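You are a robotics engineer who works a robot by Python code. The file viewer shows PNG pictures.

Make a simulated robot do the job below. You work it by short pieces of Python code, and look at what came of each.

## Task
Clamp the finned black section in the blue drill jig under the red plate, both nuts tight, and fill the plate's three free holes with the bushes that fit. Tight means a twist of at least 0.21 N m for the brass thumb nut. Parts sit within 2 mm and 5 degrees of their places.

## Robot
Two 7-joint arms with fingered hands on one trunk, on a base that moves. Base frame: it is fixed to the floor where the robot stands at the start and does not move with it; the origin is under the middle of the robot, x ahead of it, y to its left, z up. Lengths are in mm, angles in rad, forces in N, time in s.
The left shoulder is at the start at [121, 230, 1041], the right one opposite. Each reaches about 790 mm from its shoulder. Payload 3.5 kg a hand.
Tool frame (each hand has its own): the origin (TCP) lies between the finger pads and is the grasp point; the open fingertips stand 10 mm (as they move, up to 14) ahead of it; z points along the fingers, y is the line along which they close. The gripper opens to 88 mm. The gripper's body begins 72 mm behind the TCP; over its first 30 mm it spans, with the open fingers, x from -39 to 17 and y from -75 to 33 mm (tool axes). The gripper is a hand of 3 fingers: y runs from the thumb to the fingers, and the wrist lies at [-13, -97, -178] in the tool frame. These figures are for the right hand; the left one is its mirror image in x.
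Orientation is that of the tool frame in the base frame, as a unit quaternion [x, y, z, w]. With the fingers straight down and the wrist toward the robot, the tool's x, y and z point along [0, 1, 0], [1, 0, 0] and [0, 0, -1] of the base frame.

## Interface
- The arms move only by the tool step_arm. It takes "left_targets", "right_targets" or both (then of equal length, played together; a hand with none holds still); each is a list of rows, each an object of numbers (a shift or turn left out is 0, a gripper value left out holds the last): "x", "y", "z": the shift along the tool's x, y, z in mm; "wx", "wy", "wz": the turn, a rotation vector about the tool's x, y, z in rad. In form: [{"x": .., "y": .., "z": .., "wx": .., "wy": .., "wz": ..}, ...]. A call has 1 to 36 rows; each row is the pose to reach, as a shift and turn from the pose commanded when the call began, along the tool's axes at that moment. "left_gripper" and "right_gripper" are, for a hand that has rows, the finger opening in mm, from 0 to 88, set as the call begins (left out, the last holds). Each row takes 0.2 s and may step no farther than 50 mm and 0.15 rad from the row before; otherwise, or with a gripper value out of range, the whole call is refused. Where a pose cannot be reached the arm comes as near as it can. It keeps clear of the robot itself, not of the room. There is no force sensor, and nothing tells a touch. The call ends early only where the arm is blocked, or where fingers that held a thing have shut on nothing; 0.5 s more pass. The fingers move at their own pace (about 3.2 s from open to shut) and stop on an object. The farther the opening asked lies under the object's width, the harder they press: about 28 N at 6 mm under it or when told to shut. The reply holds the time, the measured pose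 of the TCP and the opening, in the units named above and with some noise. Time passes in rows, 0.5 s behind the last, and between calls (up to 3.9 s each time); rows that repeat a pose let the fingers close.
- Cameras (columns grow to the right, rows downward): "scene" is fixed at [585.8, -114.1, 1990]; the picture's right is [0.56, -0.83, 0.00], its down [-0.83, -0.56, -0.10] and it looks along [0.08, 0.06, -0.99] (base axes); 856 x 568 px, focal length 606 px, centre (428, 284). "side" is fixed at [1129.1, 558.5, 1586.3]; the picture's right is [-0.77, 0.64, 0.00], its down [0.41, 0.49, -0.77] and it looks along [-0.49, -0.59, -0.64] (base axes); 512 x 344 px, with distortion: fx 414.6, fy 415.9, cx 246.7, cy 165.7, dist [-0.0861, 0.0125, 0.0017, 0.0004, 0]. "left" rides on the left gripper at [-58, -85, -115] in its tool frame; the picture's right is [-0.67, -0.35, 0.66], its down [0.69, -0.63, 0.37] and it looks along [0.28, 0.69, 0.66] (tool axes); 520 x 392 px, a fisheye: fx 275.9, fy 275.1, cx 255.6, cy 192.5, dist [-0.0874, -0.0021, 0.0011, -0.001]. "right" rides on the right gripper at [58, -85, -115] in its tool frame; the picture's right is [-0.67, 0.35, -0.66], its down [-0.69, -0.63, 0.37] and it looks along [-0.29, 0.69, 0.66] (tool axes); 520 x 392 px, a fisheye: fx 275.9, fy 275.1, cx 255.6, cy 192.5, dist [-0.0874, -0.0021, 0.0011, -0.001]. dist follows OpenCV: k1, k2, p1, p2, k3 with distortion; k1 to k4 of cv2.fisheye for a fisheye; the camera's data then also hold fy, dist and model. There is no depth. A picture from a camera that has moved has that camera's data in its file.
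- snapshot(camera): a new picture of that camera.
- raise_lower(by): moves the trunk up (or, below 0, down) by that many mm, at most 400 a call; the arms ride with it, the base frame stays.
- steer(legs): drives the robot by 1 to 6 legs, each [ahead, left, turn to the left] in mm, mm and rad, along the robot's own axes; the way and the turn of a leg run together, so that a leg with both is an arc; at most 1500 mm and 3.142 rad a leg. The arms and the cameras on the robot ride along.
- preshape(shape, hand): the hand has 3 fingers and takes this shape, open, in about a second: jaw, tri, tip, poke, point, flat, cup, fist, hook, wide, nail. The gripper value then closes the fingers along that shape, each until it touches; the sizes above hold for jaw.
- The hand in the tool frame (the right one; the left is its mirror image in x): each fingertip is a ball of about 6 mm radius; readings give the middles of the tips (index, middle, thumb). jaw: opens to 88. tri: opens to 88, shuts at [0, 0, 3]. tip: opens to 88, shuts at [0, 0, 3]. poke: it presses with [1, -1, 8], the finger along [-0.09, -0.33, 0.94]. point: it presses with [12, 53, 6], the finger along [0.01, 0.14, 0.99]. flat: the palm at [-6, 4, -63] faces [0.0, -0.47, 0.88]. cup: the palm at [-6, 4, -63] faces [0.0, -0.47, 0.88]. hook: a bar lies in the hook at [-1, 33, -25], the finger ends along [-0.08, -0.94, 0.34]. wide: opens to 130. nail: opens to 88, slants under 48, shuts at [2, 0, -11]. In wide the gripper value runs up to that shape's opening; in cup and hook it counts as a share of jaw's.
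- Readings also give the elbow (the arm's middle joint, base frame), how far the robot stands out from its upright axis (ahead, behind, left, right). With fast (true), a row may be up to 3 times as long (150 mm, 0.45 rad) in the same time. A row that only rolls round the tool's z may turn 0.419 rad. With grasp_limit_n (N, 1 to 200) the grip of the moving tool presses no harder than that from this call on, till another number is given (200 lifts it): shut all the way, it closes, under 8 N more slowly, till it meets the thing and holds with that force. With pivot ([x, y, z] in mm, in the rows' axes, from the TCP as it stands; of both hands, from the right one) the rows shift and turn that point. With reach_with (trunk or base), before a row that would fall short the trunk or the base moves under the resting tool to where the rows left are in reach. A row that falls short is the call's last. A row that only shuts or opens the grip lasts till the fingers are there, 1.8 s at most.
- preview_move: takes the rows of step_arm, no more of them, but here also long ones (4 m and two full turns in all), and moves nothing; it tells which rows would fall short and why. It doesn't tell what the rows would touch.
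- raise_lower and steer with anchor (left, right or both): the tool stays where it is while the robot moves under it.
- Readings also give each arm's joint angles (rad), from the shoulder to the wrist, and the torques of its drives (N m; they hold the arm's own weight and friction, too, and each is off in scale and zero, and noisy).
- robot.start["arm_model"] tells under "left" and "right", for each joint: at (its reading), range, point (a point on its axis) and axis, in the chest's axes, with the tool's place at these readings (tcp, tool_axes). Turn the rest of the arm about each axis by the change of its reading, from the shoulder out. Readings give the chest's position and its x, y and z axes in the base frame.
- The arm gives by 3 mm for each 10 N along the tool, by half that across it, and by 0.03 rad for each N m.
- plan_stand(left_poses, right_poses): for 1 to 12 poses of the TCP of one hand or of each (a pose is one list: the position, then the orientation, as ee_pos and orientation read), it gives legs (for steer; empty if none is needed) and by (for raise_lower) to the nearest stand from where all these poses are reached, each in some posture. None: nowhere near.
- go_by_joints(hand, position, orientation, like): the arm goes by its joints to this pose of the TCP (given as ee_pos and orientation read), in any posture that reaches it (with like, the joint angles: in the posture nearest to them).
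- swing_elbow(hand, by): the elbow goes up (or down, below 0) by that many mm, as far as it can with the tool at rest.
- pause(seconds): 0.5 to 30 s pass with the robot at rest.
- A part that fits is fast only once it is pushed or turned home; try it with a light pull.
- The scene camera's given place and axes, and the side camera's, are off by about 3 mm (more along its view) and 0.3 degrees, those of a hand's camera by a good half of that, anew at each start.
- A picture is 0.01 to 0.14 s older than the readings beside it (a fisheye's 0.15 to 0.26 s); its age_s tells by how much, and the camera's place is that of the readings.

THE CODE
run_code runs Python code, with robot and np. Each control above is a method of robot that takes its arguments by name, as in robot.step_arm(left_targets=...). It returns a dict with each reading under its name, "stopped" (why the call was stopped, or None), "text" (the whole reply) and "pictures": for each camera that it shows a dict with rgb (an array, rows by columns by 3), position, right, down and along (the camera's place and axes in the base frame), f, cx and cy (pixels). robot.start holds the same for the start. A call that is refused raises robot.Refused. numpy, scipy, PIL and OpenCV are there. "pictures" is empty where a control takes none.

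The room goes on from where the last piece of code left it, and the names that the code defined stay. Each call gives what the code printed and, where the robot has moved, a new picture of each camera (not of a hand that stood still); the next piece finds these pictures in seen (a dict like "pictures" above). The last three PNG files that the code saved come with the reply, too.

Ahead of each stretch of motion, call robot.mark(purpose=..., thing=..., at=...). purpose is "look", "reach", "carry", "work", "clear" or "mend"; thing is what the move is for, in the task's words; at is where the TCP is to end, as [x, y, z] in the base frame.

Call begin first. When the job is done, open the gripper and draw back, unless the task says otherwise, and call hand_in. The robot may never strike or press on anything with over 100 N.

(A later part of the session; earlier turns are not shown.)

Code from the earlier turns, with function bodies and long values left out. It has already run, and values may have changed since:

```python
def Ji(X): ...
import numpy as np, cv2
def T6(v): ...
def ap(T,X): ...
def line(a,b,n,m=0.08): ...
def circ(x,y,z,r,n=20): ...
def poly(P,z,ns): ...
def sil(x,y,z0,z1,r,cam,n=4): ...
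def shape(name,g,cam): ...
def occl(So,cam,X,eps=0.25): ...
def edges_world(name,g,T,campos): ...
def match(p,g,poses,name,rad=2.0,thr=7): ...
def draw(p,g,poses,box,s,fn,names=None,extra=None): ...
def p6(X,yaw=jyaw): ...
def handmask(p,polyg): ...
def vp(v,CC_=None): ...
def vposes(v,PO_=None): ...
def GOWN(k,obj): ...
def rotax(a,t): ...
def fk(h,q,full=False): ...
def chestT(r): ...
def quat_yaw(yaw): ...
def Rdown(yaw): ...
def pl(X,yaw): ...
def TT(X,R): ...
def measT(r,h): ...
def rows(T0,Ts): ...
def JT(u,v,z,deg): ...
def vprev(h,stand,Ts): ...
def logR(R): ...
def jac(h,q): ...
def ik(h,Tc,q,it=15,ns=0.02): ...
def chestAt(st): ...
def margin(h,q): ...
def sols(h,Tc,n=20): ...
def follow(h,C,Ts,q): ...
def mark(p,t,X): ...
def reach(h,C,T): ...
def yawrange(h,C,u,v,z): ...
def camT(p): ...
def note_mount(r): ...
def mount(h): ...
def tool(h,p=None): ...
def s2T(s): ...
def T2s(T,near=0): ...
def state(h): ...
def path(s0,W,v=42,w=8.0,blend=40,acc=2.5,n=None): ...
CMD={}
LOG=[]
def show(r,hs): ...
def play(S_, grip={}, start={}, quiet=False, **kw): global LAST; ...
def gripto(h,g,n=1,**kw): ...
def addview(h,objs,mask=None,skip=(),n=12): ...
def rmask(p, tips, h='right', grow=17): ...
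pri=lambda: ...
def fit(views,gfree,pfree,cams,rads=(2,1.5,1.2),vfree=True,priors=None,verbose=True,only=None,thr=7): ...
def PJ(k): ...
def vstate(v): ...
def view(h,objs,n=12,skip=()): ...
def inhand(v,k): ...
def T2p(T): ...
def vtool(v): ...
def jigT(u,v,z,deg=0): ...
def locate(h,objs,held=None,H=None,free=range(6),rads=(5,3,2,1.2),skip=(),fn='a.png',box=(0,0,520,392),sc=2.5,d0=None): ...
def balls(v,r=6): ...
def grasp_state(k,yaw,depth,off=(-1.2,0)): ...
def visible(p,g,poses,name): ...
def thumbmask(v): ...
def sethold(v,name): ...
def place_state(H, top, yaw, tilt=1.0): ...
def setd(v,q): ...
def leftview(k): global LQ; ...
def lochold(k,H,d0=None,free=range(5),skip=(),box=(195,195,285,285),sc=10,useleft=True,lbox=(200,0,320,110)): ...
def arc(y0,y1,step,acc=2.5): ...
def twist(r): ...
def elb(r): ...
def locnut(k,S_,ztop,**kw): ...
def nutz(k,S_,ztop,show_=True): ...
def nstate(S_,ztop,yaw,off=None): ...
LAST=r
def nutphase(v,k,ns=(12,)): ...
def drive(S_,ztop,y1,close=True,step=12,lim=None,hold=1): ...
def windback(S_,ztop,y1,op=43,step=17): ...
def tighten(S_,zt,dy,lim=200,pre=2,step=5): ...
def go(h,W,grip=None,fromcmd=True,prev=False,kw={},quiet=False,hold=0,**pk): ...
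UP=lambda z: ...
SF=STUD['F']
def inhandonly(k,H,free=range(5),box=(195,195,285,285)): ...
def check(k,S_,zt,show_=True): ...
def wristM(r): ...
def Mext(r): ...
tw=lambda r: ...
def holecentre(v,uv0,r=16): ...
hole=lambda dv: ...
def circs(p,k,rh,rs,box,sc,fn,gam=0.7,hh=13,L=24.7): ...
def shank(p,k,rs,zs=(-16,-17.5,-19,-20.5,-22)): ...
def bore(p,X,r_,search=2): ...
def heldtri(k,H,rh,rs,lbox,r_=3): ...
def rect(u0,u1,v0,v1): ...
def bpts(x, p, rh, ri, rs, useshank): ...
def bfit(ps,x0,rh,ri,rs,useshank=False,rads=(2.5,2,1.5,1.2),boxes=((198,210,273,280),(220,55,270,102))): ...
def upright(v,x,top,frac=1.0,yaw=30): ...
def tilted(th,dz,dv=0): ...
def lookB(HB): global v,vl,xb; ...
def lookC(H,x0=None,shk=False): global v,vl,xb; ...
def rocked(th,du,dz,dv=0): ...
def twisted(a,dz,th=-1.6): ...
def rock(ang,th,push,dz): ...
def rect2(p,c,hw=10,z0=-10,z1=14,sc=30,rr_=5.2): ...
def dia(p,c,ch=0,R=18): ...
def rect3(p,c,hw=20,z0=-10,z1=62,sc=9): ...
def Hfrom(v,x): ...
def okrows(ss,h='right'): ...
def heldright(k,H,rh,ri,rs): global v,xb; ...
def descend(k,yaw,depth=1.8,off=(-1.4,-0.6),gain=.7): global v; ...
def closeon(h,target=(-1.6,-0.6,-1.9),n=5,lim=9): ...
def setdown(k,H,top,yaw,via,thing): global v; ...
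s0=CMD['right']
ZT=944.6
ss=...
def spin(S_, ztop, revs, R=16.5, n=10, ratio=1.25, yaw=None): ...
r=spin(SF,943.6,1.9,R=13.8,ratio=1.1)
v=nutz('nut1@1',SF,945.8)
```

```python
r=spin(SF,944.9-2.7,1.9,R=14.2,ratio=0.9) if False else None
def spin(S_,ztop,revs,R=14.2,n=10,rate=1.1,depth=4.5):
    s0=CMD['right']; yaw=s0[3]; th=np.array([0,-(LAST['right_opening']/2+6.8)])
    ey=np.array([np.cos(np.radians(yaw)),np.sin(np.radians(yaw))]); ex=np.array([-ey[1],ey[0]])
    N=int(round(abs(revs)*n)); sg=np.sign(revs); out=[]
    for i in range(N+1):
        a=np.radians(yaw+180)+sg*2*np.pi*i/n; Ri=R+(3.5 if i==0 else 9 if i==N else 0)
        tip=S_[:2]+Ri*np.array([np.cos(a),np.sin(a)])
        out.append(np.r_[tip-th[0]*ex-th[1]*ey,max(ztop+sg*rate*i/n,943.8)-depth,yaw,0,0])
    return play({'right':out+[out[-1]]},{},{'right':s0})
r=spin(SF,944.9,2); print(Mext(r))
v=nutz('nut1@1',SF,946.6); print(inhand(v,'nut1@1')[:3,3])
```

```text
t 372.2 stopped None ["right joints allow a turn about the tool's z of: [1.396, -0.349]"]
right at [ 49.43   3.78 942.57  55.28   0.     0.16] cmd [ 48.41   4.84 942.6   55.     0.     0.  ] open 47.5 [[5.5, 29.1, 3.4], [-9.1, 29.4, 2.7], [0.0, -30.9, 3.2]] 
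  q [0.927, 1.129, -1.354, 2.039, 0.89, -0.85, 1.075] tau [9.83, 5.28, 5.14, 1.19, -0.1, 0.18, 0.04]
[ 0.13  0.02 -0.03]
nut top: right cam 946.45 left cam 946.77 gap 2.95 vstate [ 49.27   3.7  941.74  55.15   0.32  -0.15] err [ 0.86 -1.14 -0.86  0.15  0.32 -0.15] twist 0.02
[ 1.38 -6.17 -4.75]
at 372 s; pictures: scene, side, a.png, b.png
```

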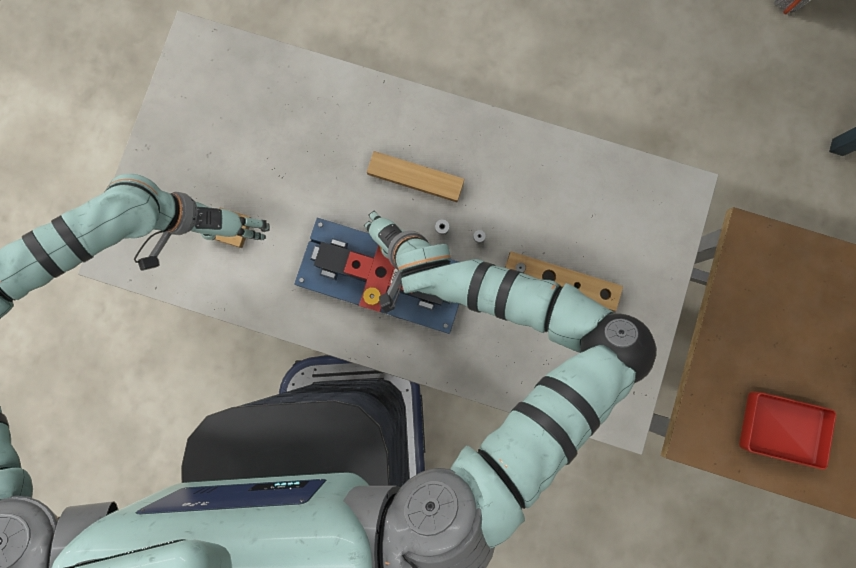

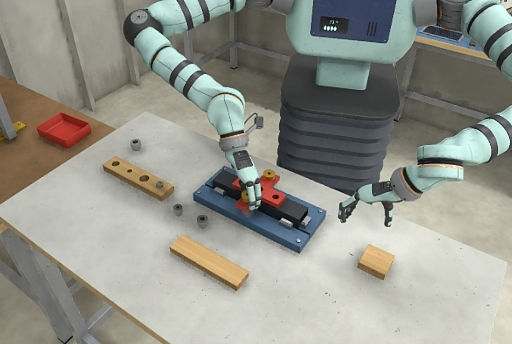

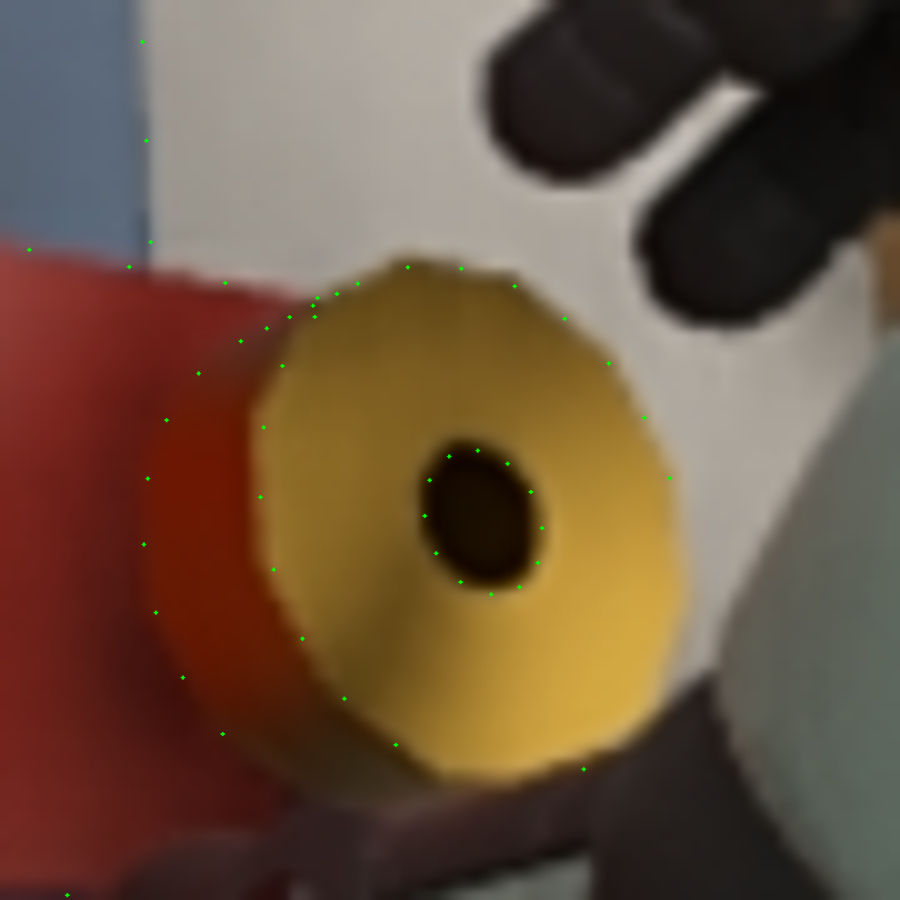

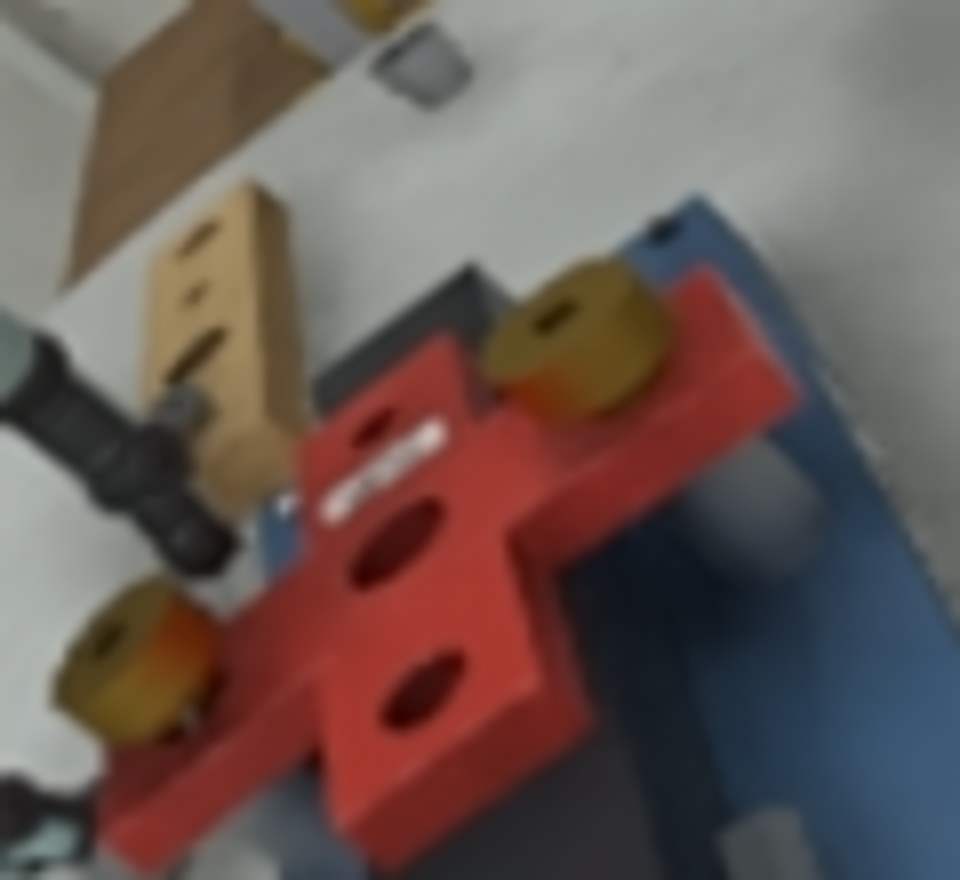

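```python
r=spin(SF,946.6,1,R=13.8,depth=5); print(Mext(r))
v=nutz('nut1@1',SF,947.4); print(inhand(v,'nut1@1')[:3,3])
OFF=(-1.2,-0.6)
ss=[nstate(SF,947.4,y) for y in (40,20,0,12,24,36,48,60,72,84,96,108,120,135,150,170,190,210,230,250,265,280)]
okrows(ss); print(elb(LAST))
for i in (49,50,51,58,60,61,62,63): print(i,LOG[i]['cmd']['right'][3],LOG[i]['right_joint angles'],np.round(elb(LOG[i])))
```

```text
t 375.1 stopped None ["right joints allow a turn about the tool's z of: [1.396, -0.349]"]
right at [ 49.54   4.31 943.43  55.25   0.05   0.03] cmd [ 49.04   5.75 942.7   55.     0.     0.  ] open 47.2 [[5.5, 29.1, 3.4], [-9.1, 29.4, 2.7], [0.0, -30.1, 3.2]] 
  q [0.941, 1.129, -1.368, 2.04, 0.885, -0.846, 1.087] tau [9.88, 5.25, 5.22, 1.08, -0.11, 0.19, 0.06]
[ 0.1   0.02 -0.  ]
nut top: right cam 947.10 left cam 947.43 gap 3.60 vstate [ 48.62   4.48 942.22  55.15   0.3   -0.21] err [-0.42 -1.27 -0.48  0.15  0.3  -0.21] twist 0.04
[ 0.4  -6.44 -4.93]
every row is in reach
[ -35.18 -347.92 1228.3 ]
49 0.0 [0.492, 0.66, -0.81, 2.084, 0.88, -2.105, 2.087] [-100. -294. 1075.]
50 280.0 [1.23, 0.621, -1.487, 1.616, 2.176, -2.443, -2.306] [   9. -182. 1219.]
51 0.0 [0.843, 0.874, -1.229, 2.1, 1.026, -1.934, 2.382] [ -33. -298. 1167.]
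58 235.0 [1.246, 0.602, -1.475, 1.337, 2.496, -2.297, -1.909] [   3. -176. 1223.]
60 155.0 [1.101, 0.866, -1.346, 1.408, 2.512, -1.553, -1.314] [  -3. -261. 1219.]
61 115.0 [1.016, 1.065, -1.349, 1.691, 2.201, -0.939, -0.878] [ -21. -323. 1229.]
62 75.0 [1.045, 1.171, -1.494, 1.962, 1.223, -0.559, 0.398] [ -31. -344. 1252.]
63 57.0 [0.883, 1.141, -1.314, 2.056, 0.897, -0.833, 1.004] [ -43. -359. 1223.]
at 375 s; pictures: scene, side, a.png, b.png
```

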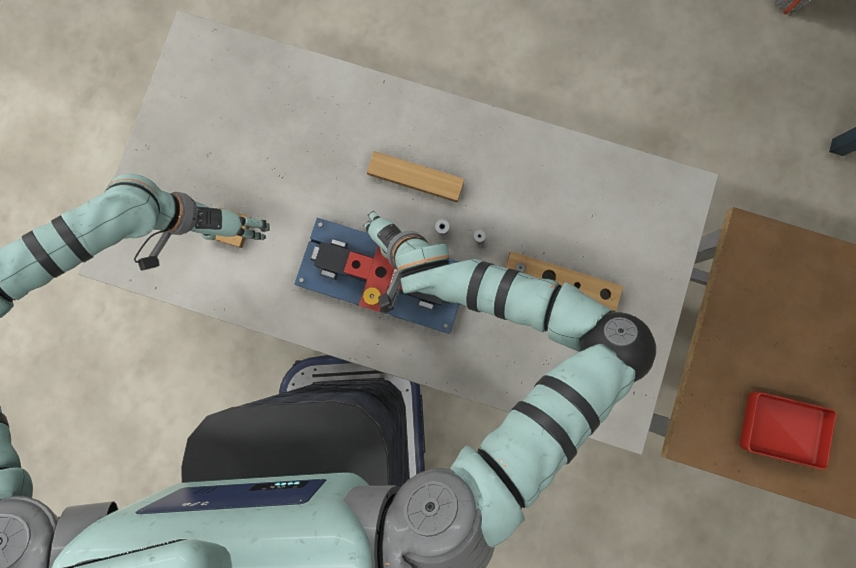

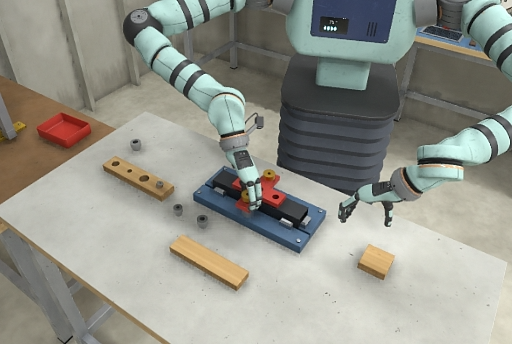

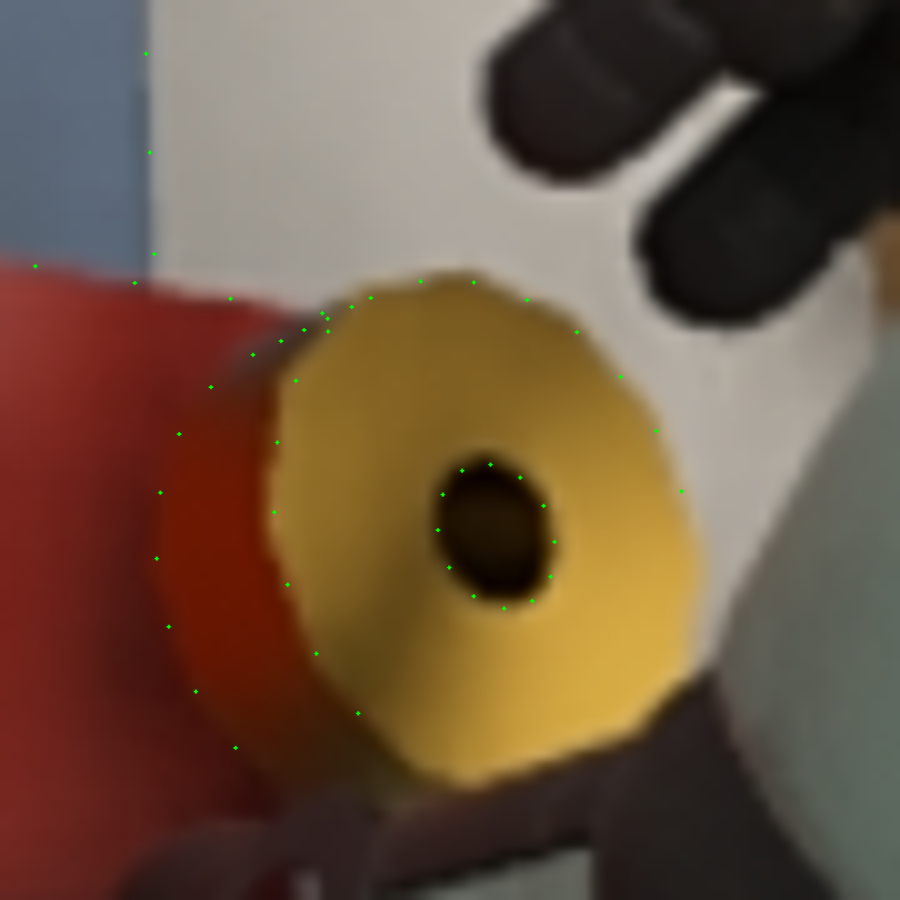

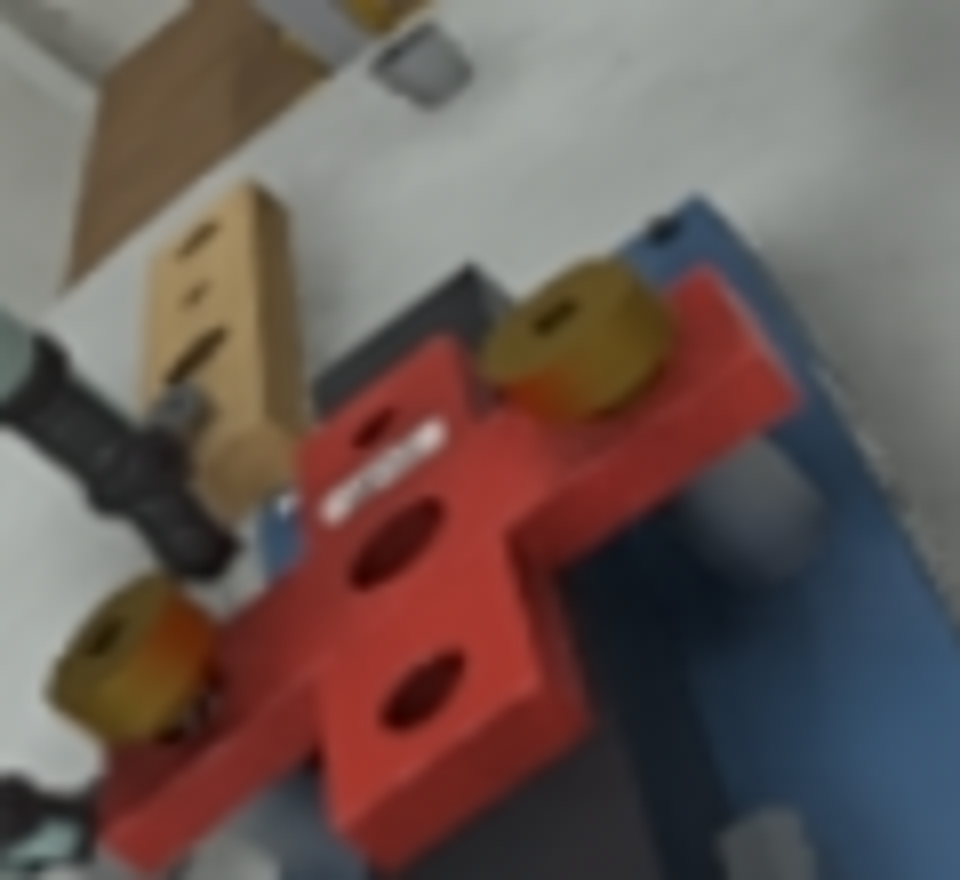

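```python
s0=CMD['right']; OFF=(-1.8,-0.6); ZT=947.3
ss=[nstate(SF,ZT-1,52,(-.8,-3.5))]+[nstate(SF,ZT,y) for y in (43,30,17,6,1,0)]
r=play({'right':ss},{'right':41},{'right':s0})
def unstroke(S_,zt,y1,lift=0.8):
    s0=CMD['right']; y0=s0[3]; a=nstate(S_,zt,y0)
    ss=[a]*4+[nstate(S_,zt+(y1-y0)*x/360*1.25+lift*x,y0+(y1-y0)*x) for x in arc(y0,y1,12,3)]
    ss+=[ss[-1]+UP(1.2),ss[-1]+UP(1.8)]
    return play({'right':ss},{'right':0},{'right':s0},grasp_limit_n=9)
r=unstroke(SF,ZT,280); print(Mext(r))
v=nutz('nut1@1',SF,948.8); print(inhand(v,'nut1@1')[:3,3])
```

```text
Traceback (most recent call last):
  File "code148", line 3, in <module>
    r=play({'right':ss},{'right':41},{'right':s0})
  File "code16", line 56, in play
    r=robot.step_arm(**args); LAST=r
Refused: row 2 steps farther than a row can; nothing moved
at 375 s; pictures: scene, side
```

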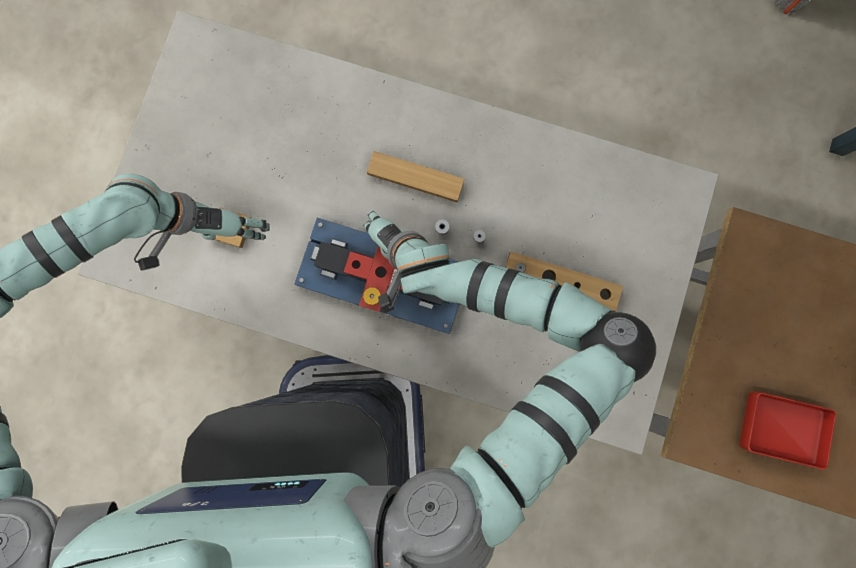

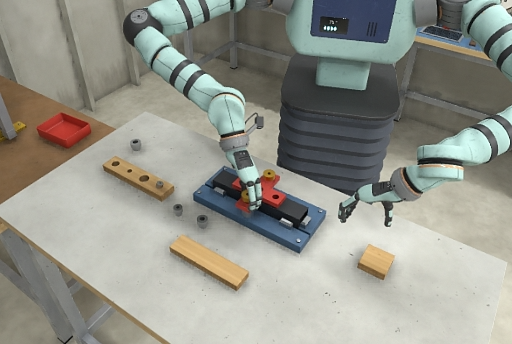

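```python
s0=CMD['right']; OFF=(-1.8,-0.6); ZT=947.3
ss=[nstate(SF,ZT-1,52,(-.8,-3.5))]+[nstate(SF,ZT,y) for y in (44,31,18,7,1,0)]
r=play({'right':ss},{'right':41},{'right':s0})
def unstroke(S_,zt,y1,lift=0.8):
    s0=CMD['right']; y0=s0[3]; a=nstate(S_,zt,y0)
    ss=[a]*4+[nstate(S_,zt+(y1-y0)*x/360*1.25+lift*x,y0+(y1-y0)*x) for x in arc(y0,y1,12,3)]
    ss+=[ss[-1]+UP(1.2),ss[-1]+UP(1.8)]
    return play({'right':ss},{'right':0},{'right':s0},grasp_limit_n=9)
r=unstroke(SF,ZT,280); print(Mext(r))
v=nutz('nut1@1',SF,948.8); print(inhand(v,'nut1@1')[:3,3])
```

```text
t 376.9 stopped None ["right joints allow a turn about the tool's z of: [0.349, -1.222]"]
right at [ 44.92   0.77 945.81  -0.21  -0.05  -0.07] cmd [ 45.19   1.2  944.7    0.     0.     0.  ] open 40.1 [[5.1, 26.5, 2.8], [-9.1, 25.6, 2.7], [0.0, -27.1, 2.9]] 
  q [0.799, 0.853, -1.183, 2.091, 1.016, -1.962, 2.361] tau [9.06, 3.81, 5.06, 2.16, -0.4, -0.15, 0.05]
t 384.6 stopped None ["right joints allow a turn about the tool's z of: [3.316, -0.698]"]
right at [ 45.72  -0.24 946.45 279.71  -0.35   0.3 ] cmd [ 46.47  -0.88 948.27 280.     0.     0.  ] open 24.0 [[5.2, 16.3, 2.8], [-9.5, 15.0, 3.9], [0.0, -19.4, 2.0]] 
  q [1.244, 0.613, -1.506, 1.599, 2.192, -2.428, -2.313] tau [13.93, 3.81, 5.95, 0.27, -0.42, -0.35, 0.11]
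[-0.05  0.3  -0.15]
nut top: right cam 948.72 left cam 948.92 gap 5.22 vstate [ 45.79  -1.1  946.36 279.64  -0.25   0.26] err [-0.68 -0.22 -1.91 -0.36 -0.25  0.26] twist 0.04
[-1.11 -0.69 -2.36]
at 385 s; pictures: scene, right, side, a.png, b.png
```

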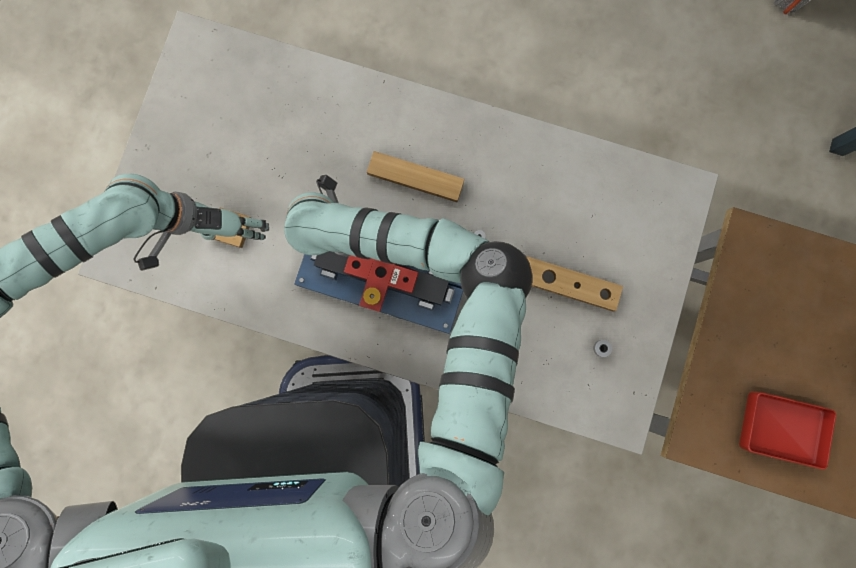

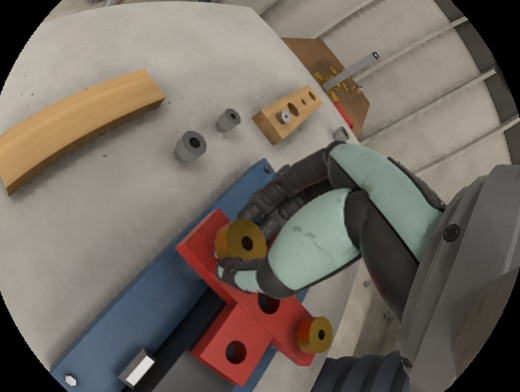

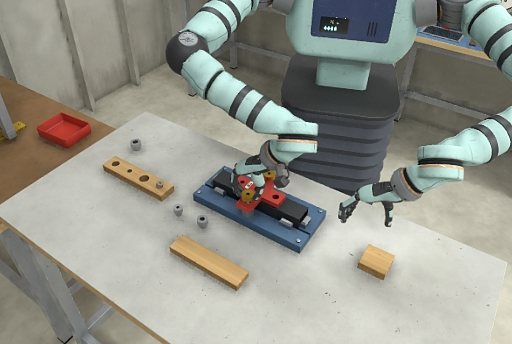

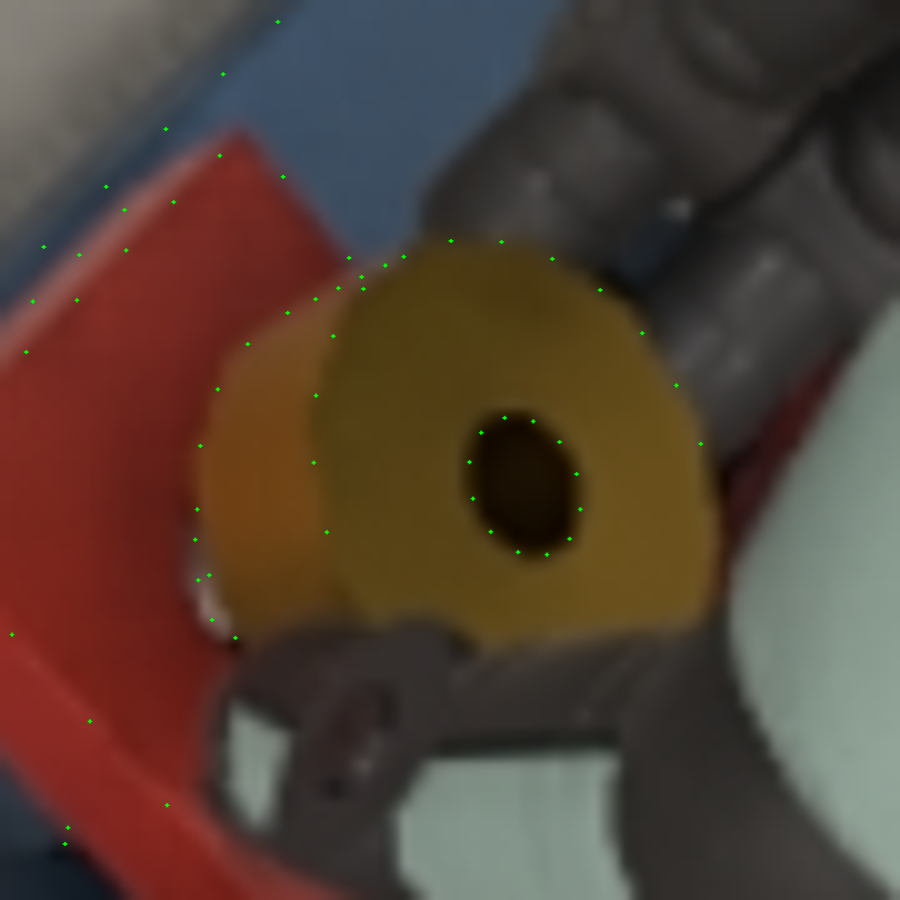

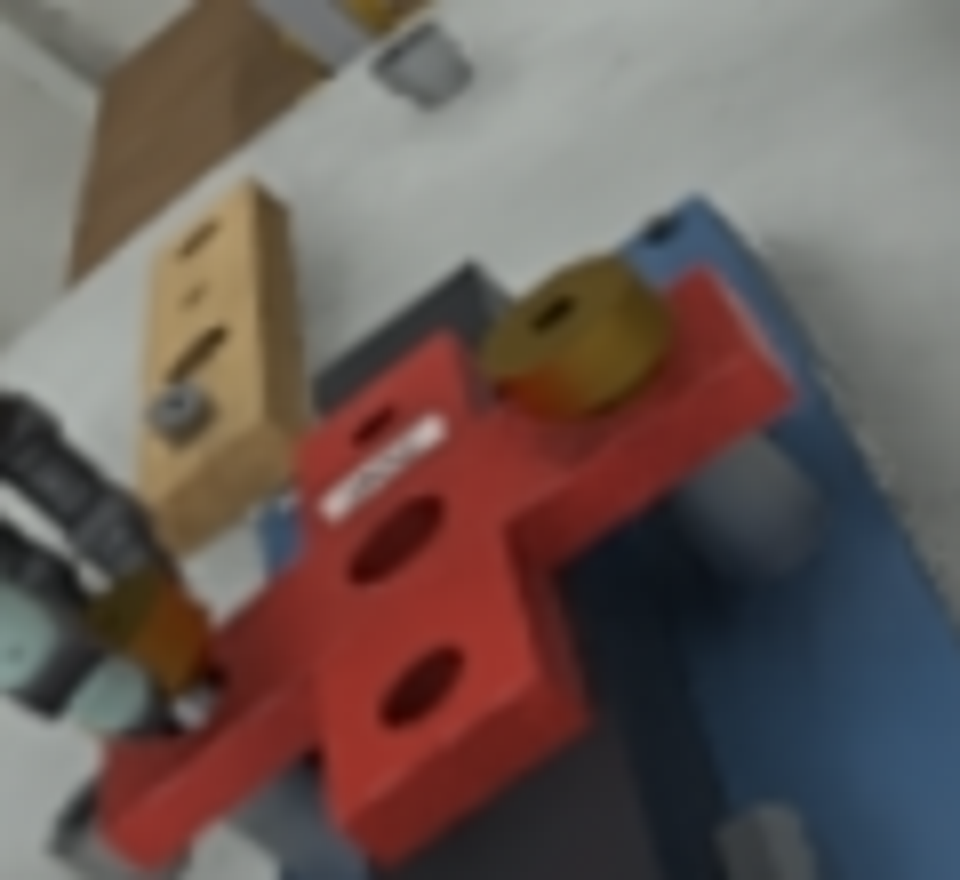

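```python
s0=CMD['right']
r=play({'right':[s0+[0,0,1.2,3,0,0],s0+[0,0,2.5,6,0,0],s0+[0,0,2.5,6,0,0]]},{},{'right':s0}); print(Mext(r))
v=nutz('nut1@1',SF,950.2); print(inhand(v,'nut1@1')[:3,3]); print(LOG[50]['right_joint torques'],LOG[52]['right_joint torques'])
```

```text
t 385.4 stopped None ["right joints allow a turn about the tool's z of: [3.316, -0.524]"]
right at [ 45.73  -0.18 949.09 285.79  -0.19   0.03] cmd [ 46.47  -0.88 950.77 286.     0.     0.  ] open 22.9 [[5.2, 16.3, 2.8], [-9.5, 15.0, 3.9], [-0.8, -18.1, 1.6]] 
  q [1.234, 0.628, -1.497, 1.655, 2.14, -2.449, -2.363] tau [14.77, 4.63, 6.51, 0.2, -0.55, -0.66, 0.17]
[-0.59  0.34 -0.11]
nut top: right cam 948.64 left cam 948.56 gap 5.13 vstate [ 45.48  -1.08 949.69 285.64  -0.14  -0.12] err [-0.99 -0.2  -1.08 -0.36 -0.14 -0.12] twist 0.07
[-0.73 -0.7   1.06]
[12.11, 3.35, 5.3, 0.23, -0.04, -0.16, 0.07] [12.61, 3.68, 5.15, 0.24, -0.06, -0.09, 0.04]
at 385 s; pictures: scene, right, side, a.png, b.png
```

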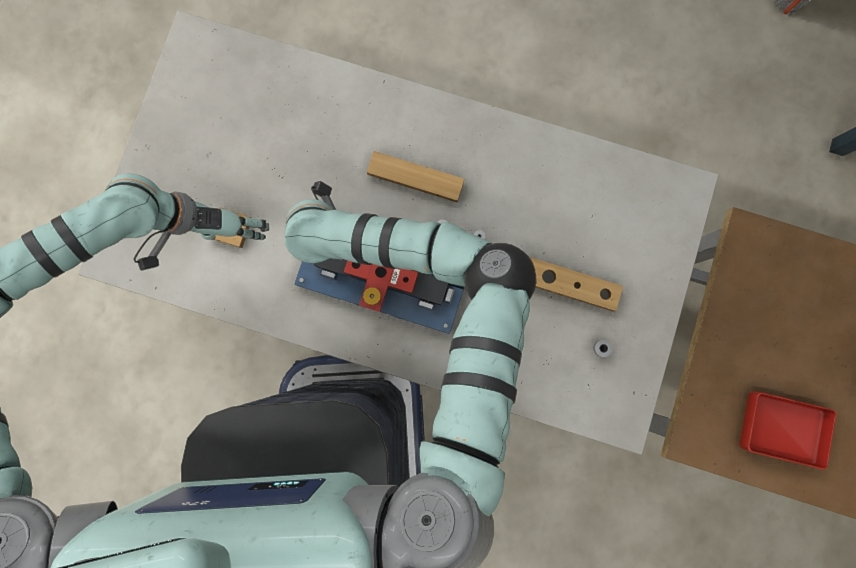

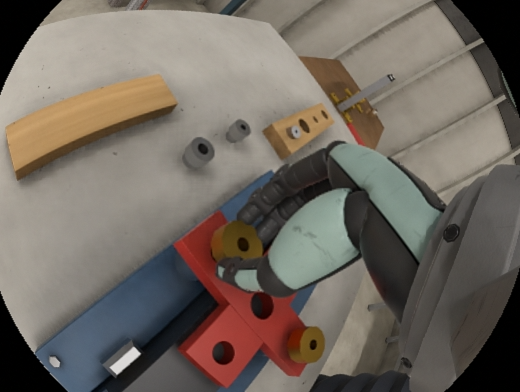

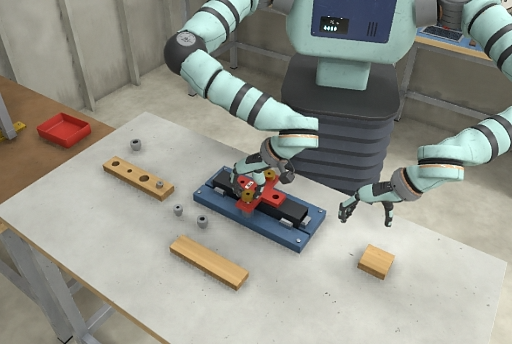

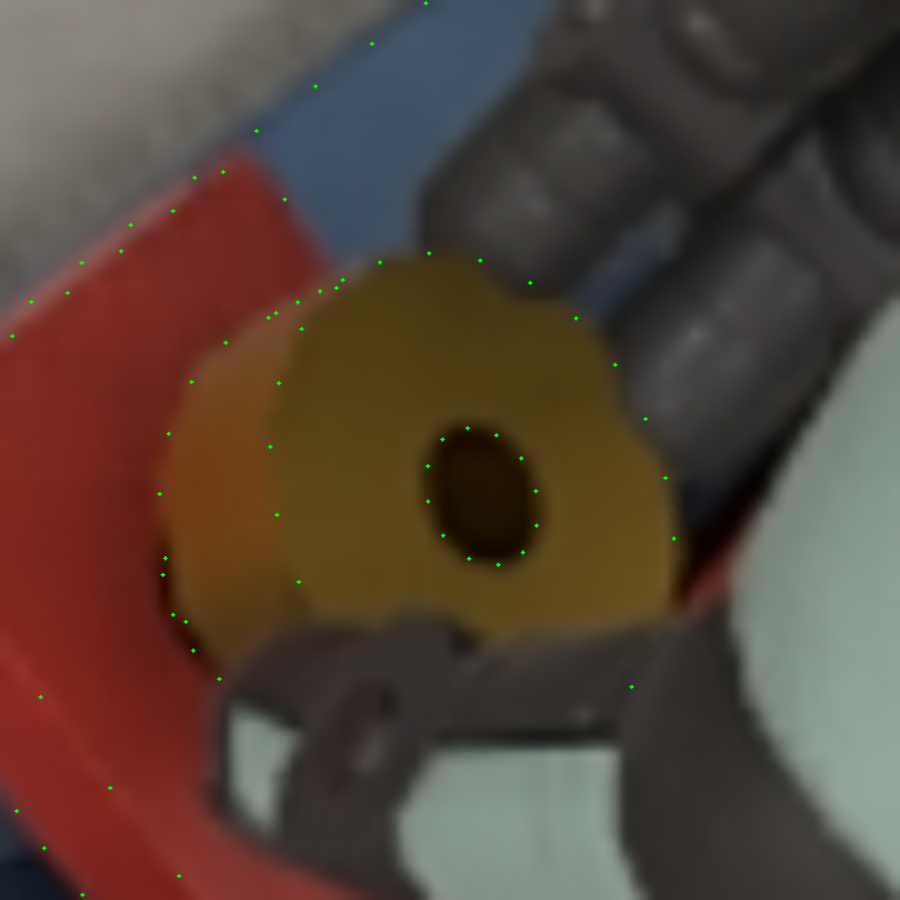

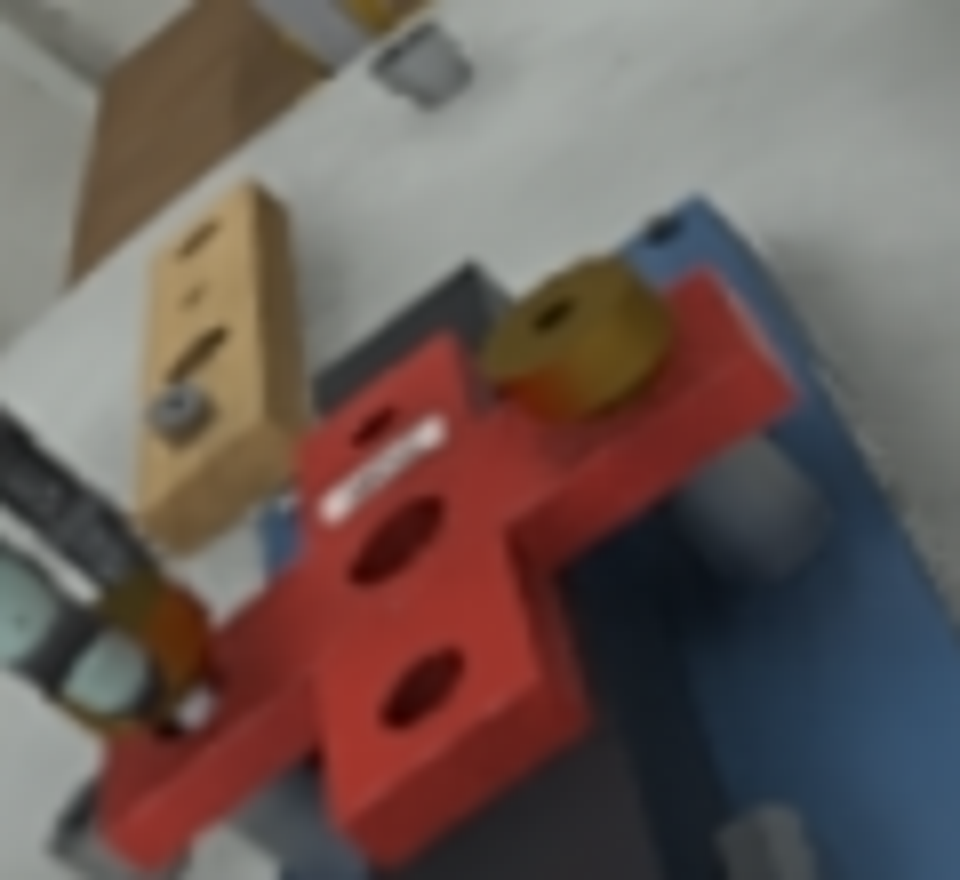

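```python
import inspect
mark('mend','brass thumb nut',Ji(nstate(SF,948.6,40)[:3]))
r=windback(SF,948.4,40)
v=nutz('nut1@1',SF,948.6); print(inhand(v,'nut1@1')[:3,3])
```

```text
t 391.1 stopped None ["right joints allow a turn about the tool's z of: [1.047, -0.524]"]
right at [ 43.19   2.06 945.16  40.24   0.06   0.28] cmd [ 43.9    1.16 945.8   40.     0.     0.  ] open 42.5 [[4.7, 27.3, 3.1], [-9.2, 27.1, 2.6], [0.3, -28.5, 1.9]] 
  q [0.906, 1.098, -1.339, 2.115, 0.803, -1.122, 1.504] tau [8.85, 5.09, 5.29, 1.38, -0.31, 0.09, 0.05]
nut top: right cam 948.07 left cam 948.43 gap 4.57 vstate [ 43.91   1.39 946.02  43.12   0.45  -0.  ] err [ 0.01  0.23  0.22  3.12  0.45 -0.  ] twist 0.02
[-1.91 -0.85 -2.06]
at 391 s; pictures: scene, right, side, a.png, b.png
```

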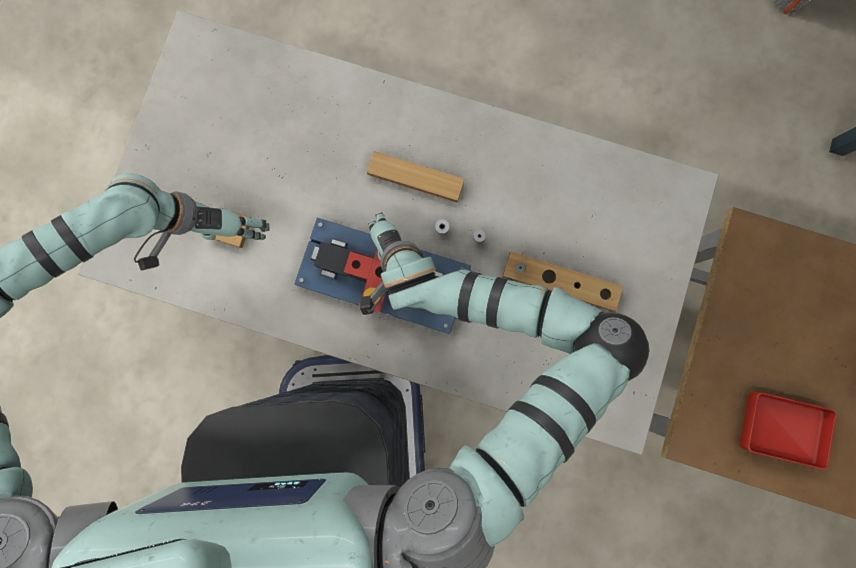

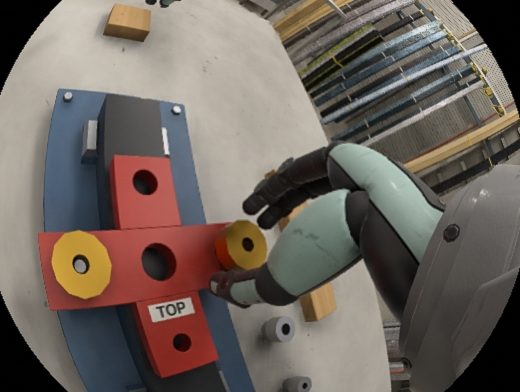

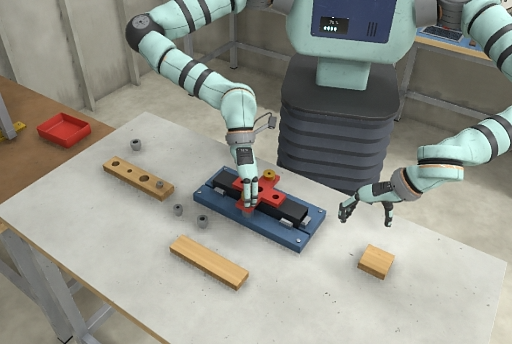

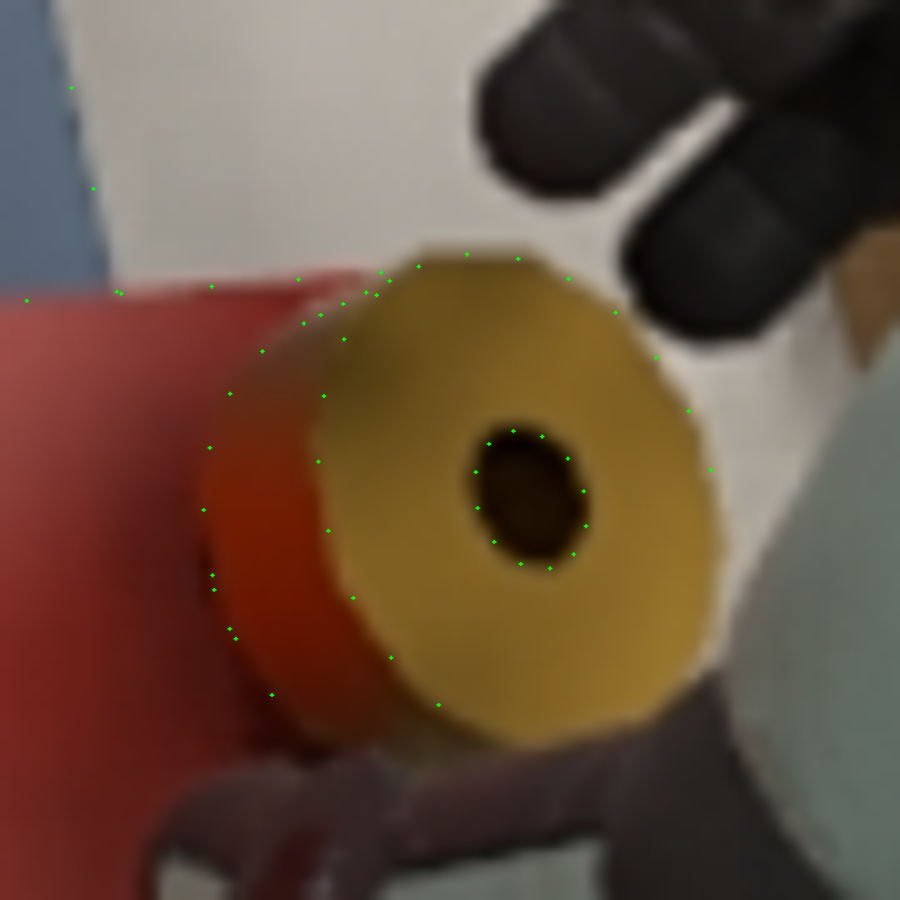

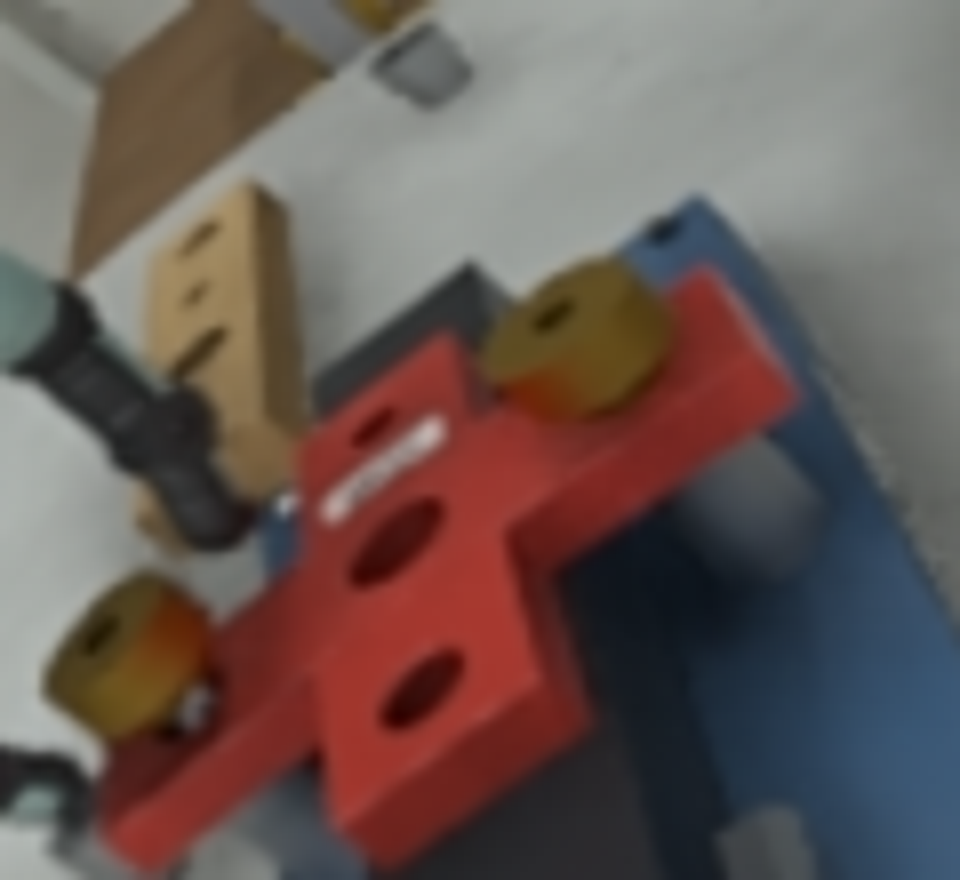

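```python
mark('mend','brass thumb nut',Ji(nstate(SF,949.3,285)[:3]))
r=unstroke(SF,947.9,285,lift=0.6)
v=nutz('nut1@1',SF,949.4); print(inhand(v,'nut1@1')[:3,3], Mext(r))
```

```text
t 398.2 stopped None ["right joints allow a turn about the tool's z of: [3.316, -0.698]"]
right at [ 45.88   0.05 947.58 285.11   0.23  -0.14] cmd [ 46.49  -0.72 948.55 285.     0.     0.  ] open 21.3 [[5.2, 14.7, 3.1], [-8.6, 15.8, 4.0], [0.1, -19.3, 1.6]] 
  q [1.258, 0.632, -1.529, 1.649, 2.122, -2.386, -2.396] tau [12.96, 3.42, 5.11, 0.51, -0.07, -0.18, 0.08]
nut top: right cam 951.00 left cam 951.37 gap 7.50 vstate [ 46.66  -1.01 948.63 285.04   0.31  -0.08] err [ 0.17 -0.29  0.08  0.04  0.31 -0.08] twist 0.07
[-1.88 -0.94 -2.37] [-0.11 -0.03  0.06]
at 398 s; pictures: scene, right, side, a.png, b.png
```

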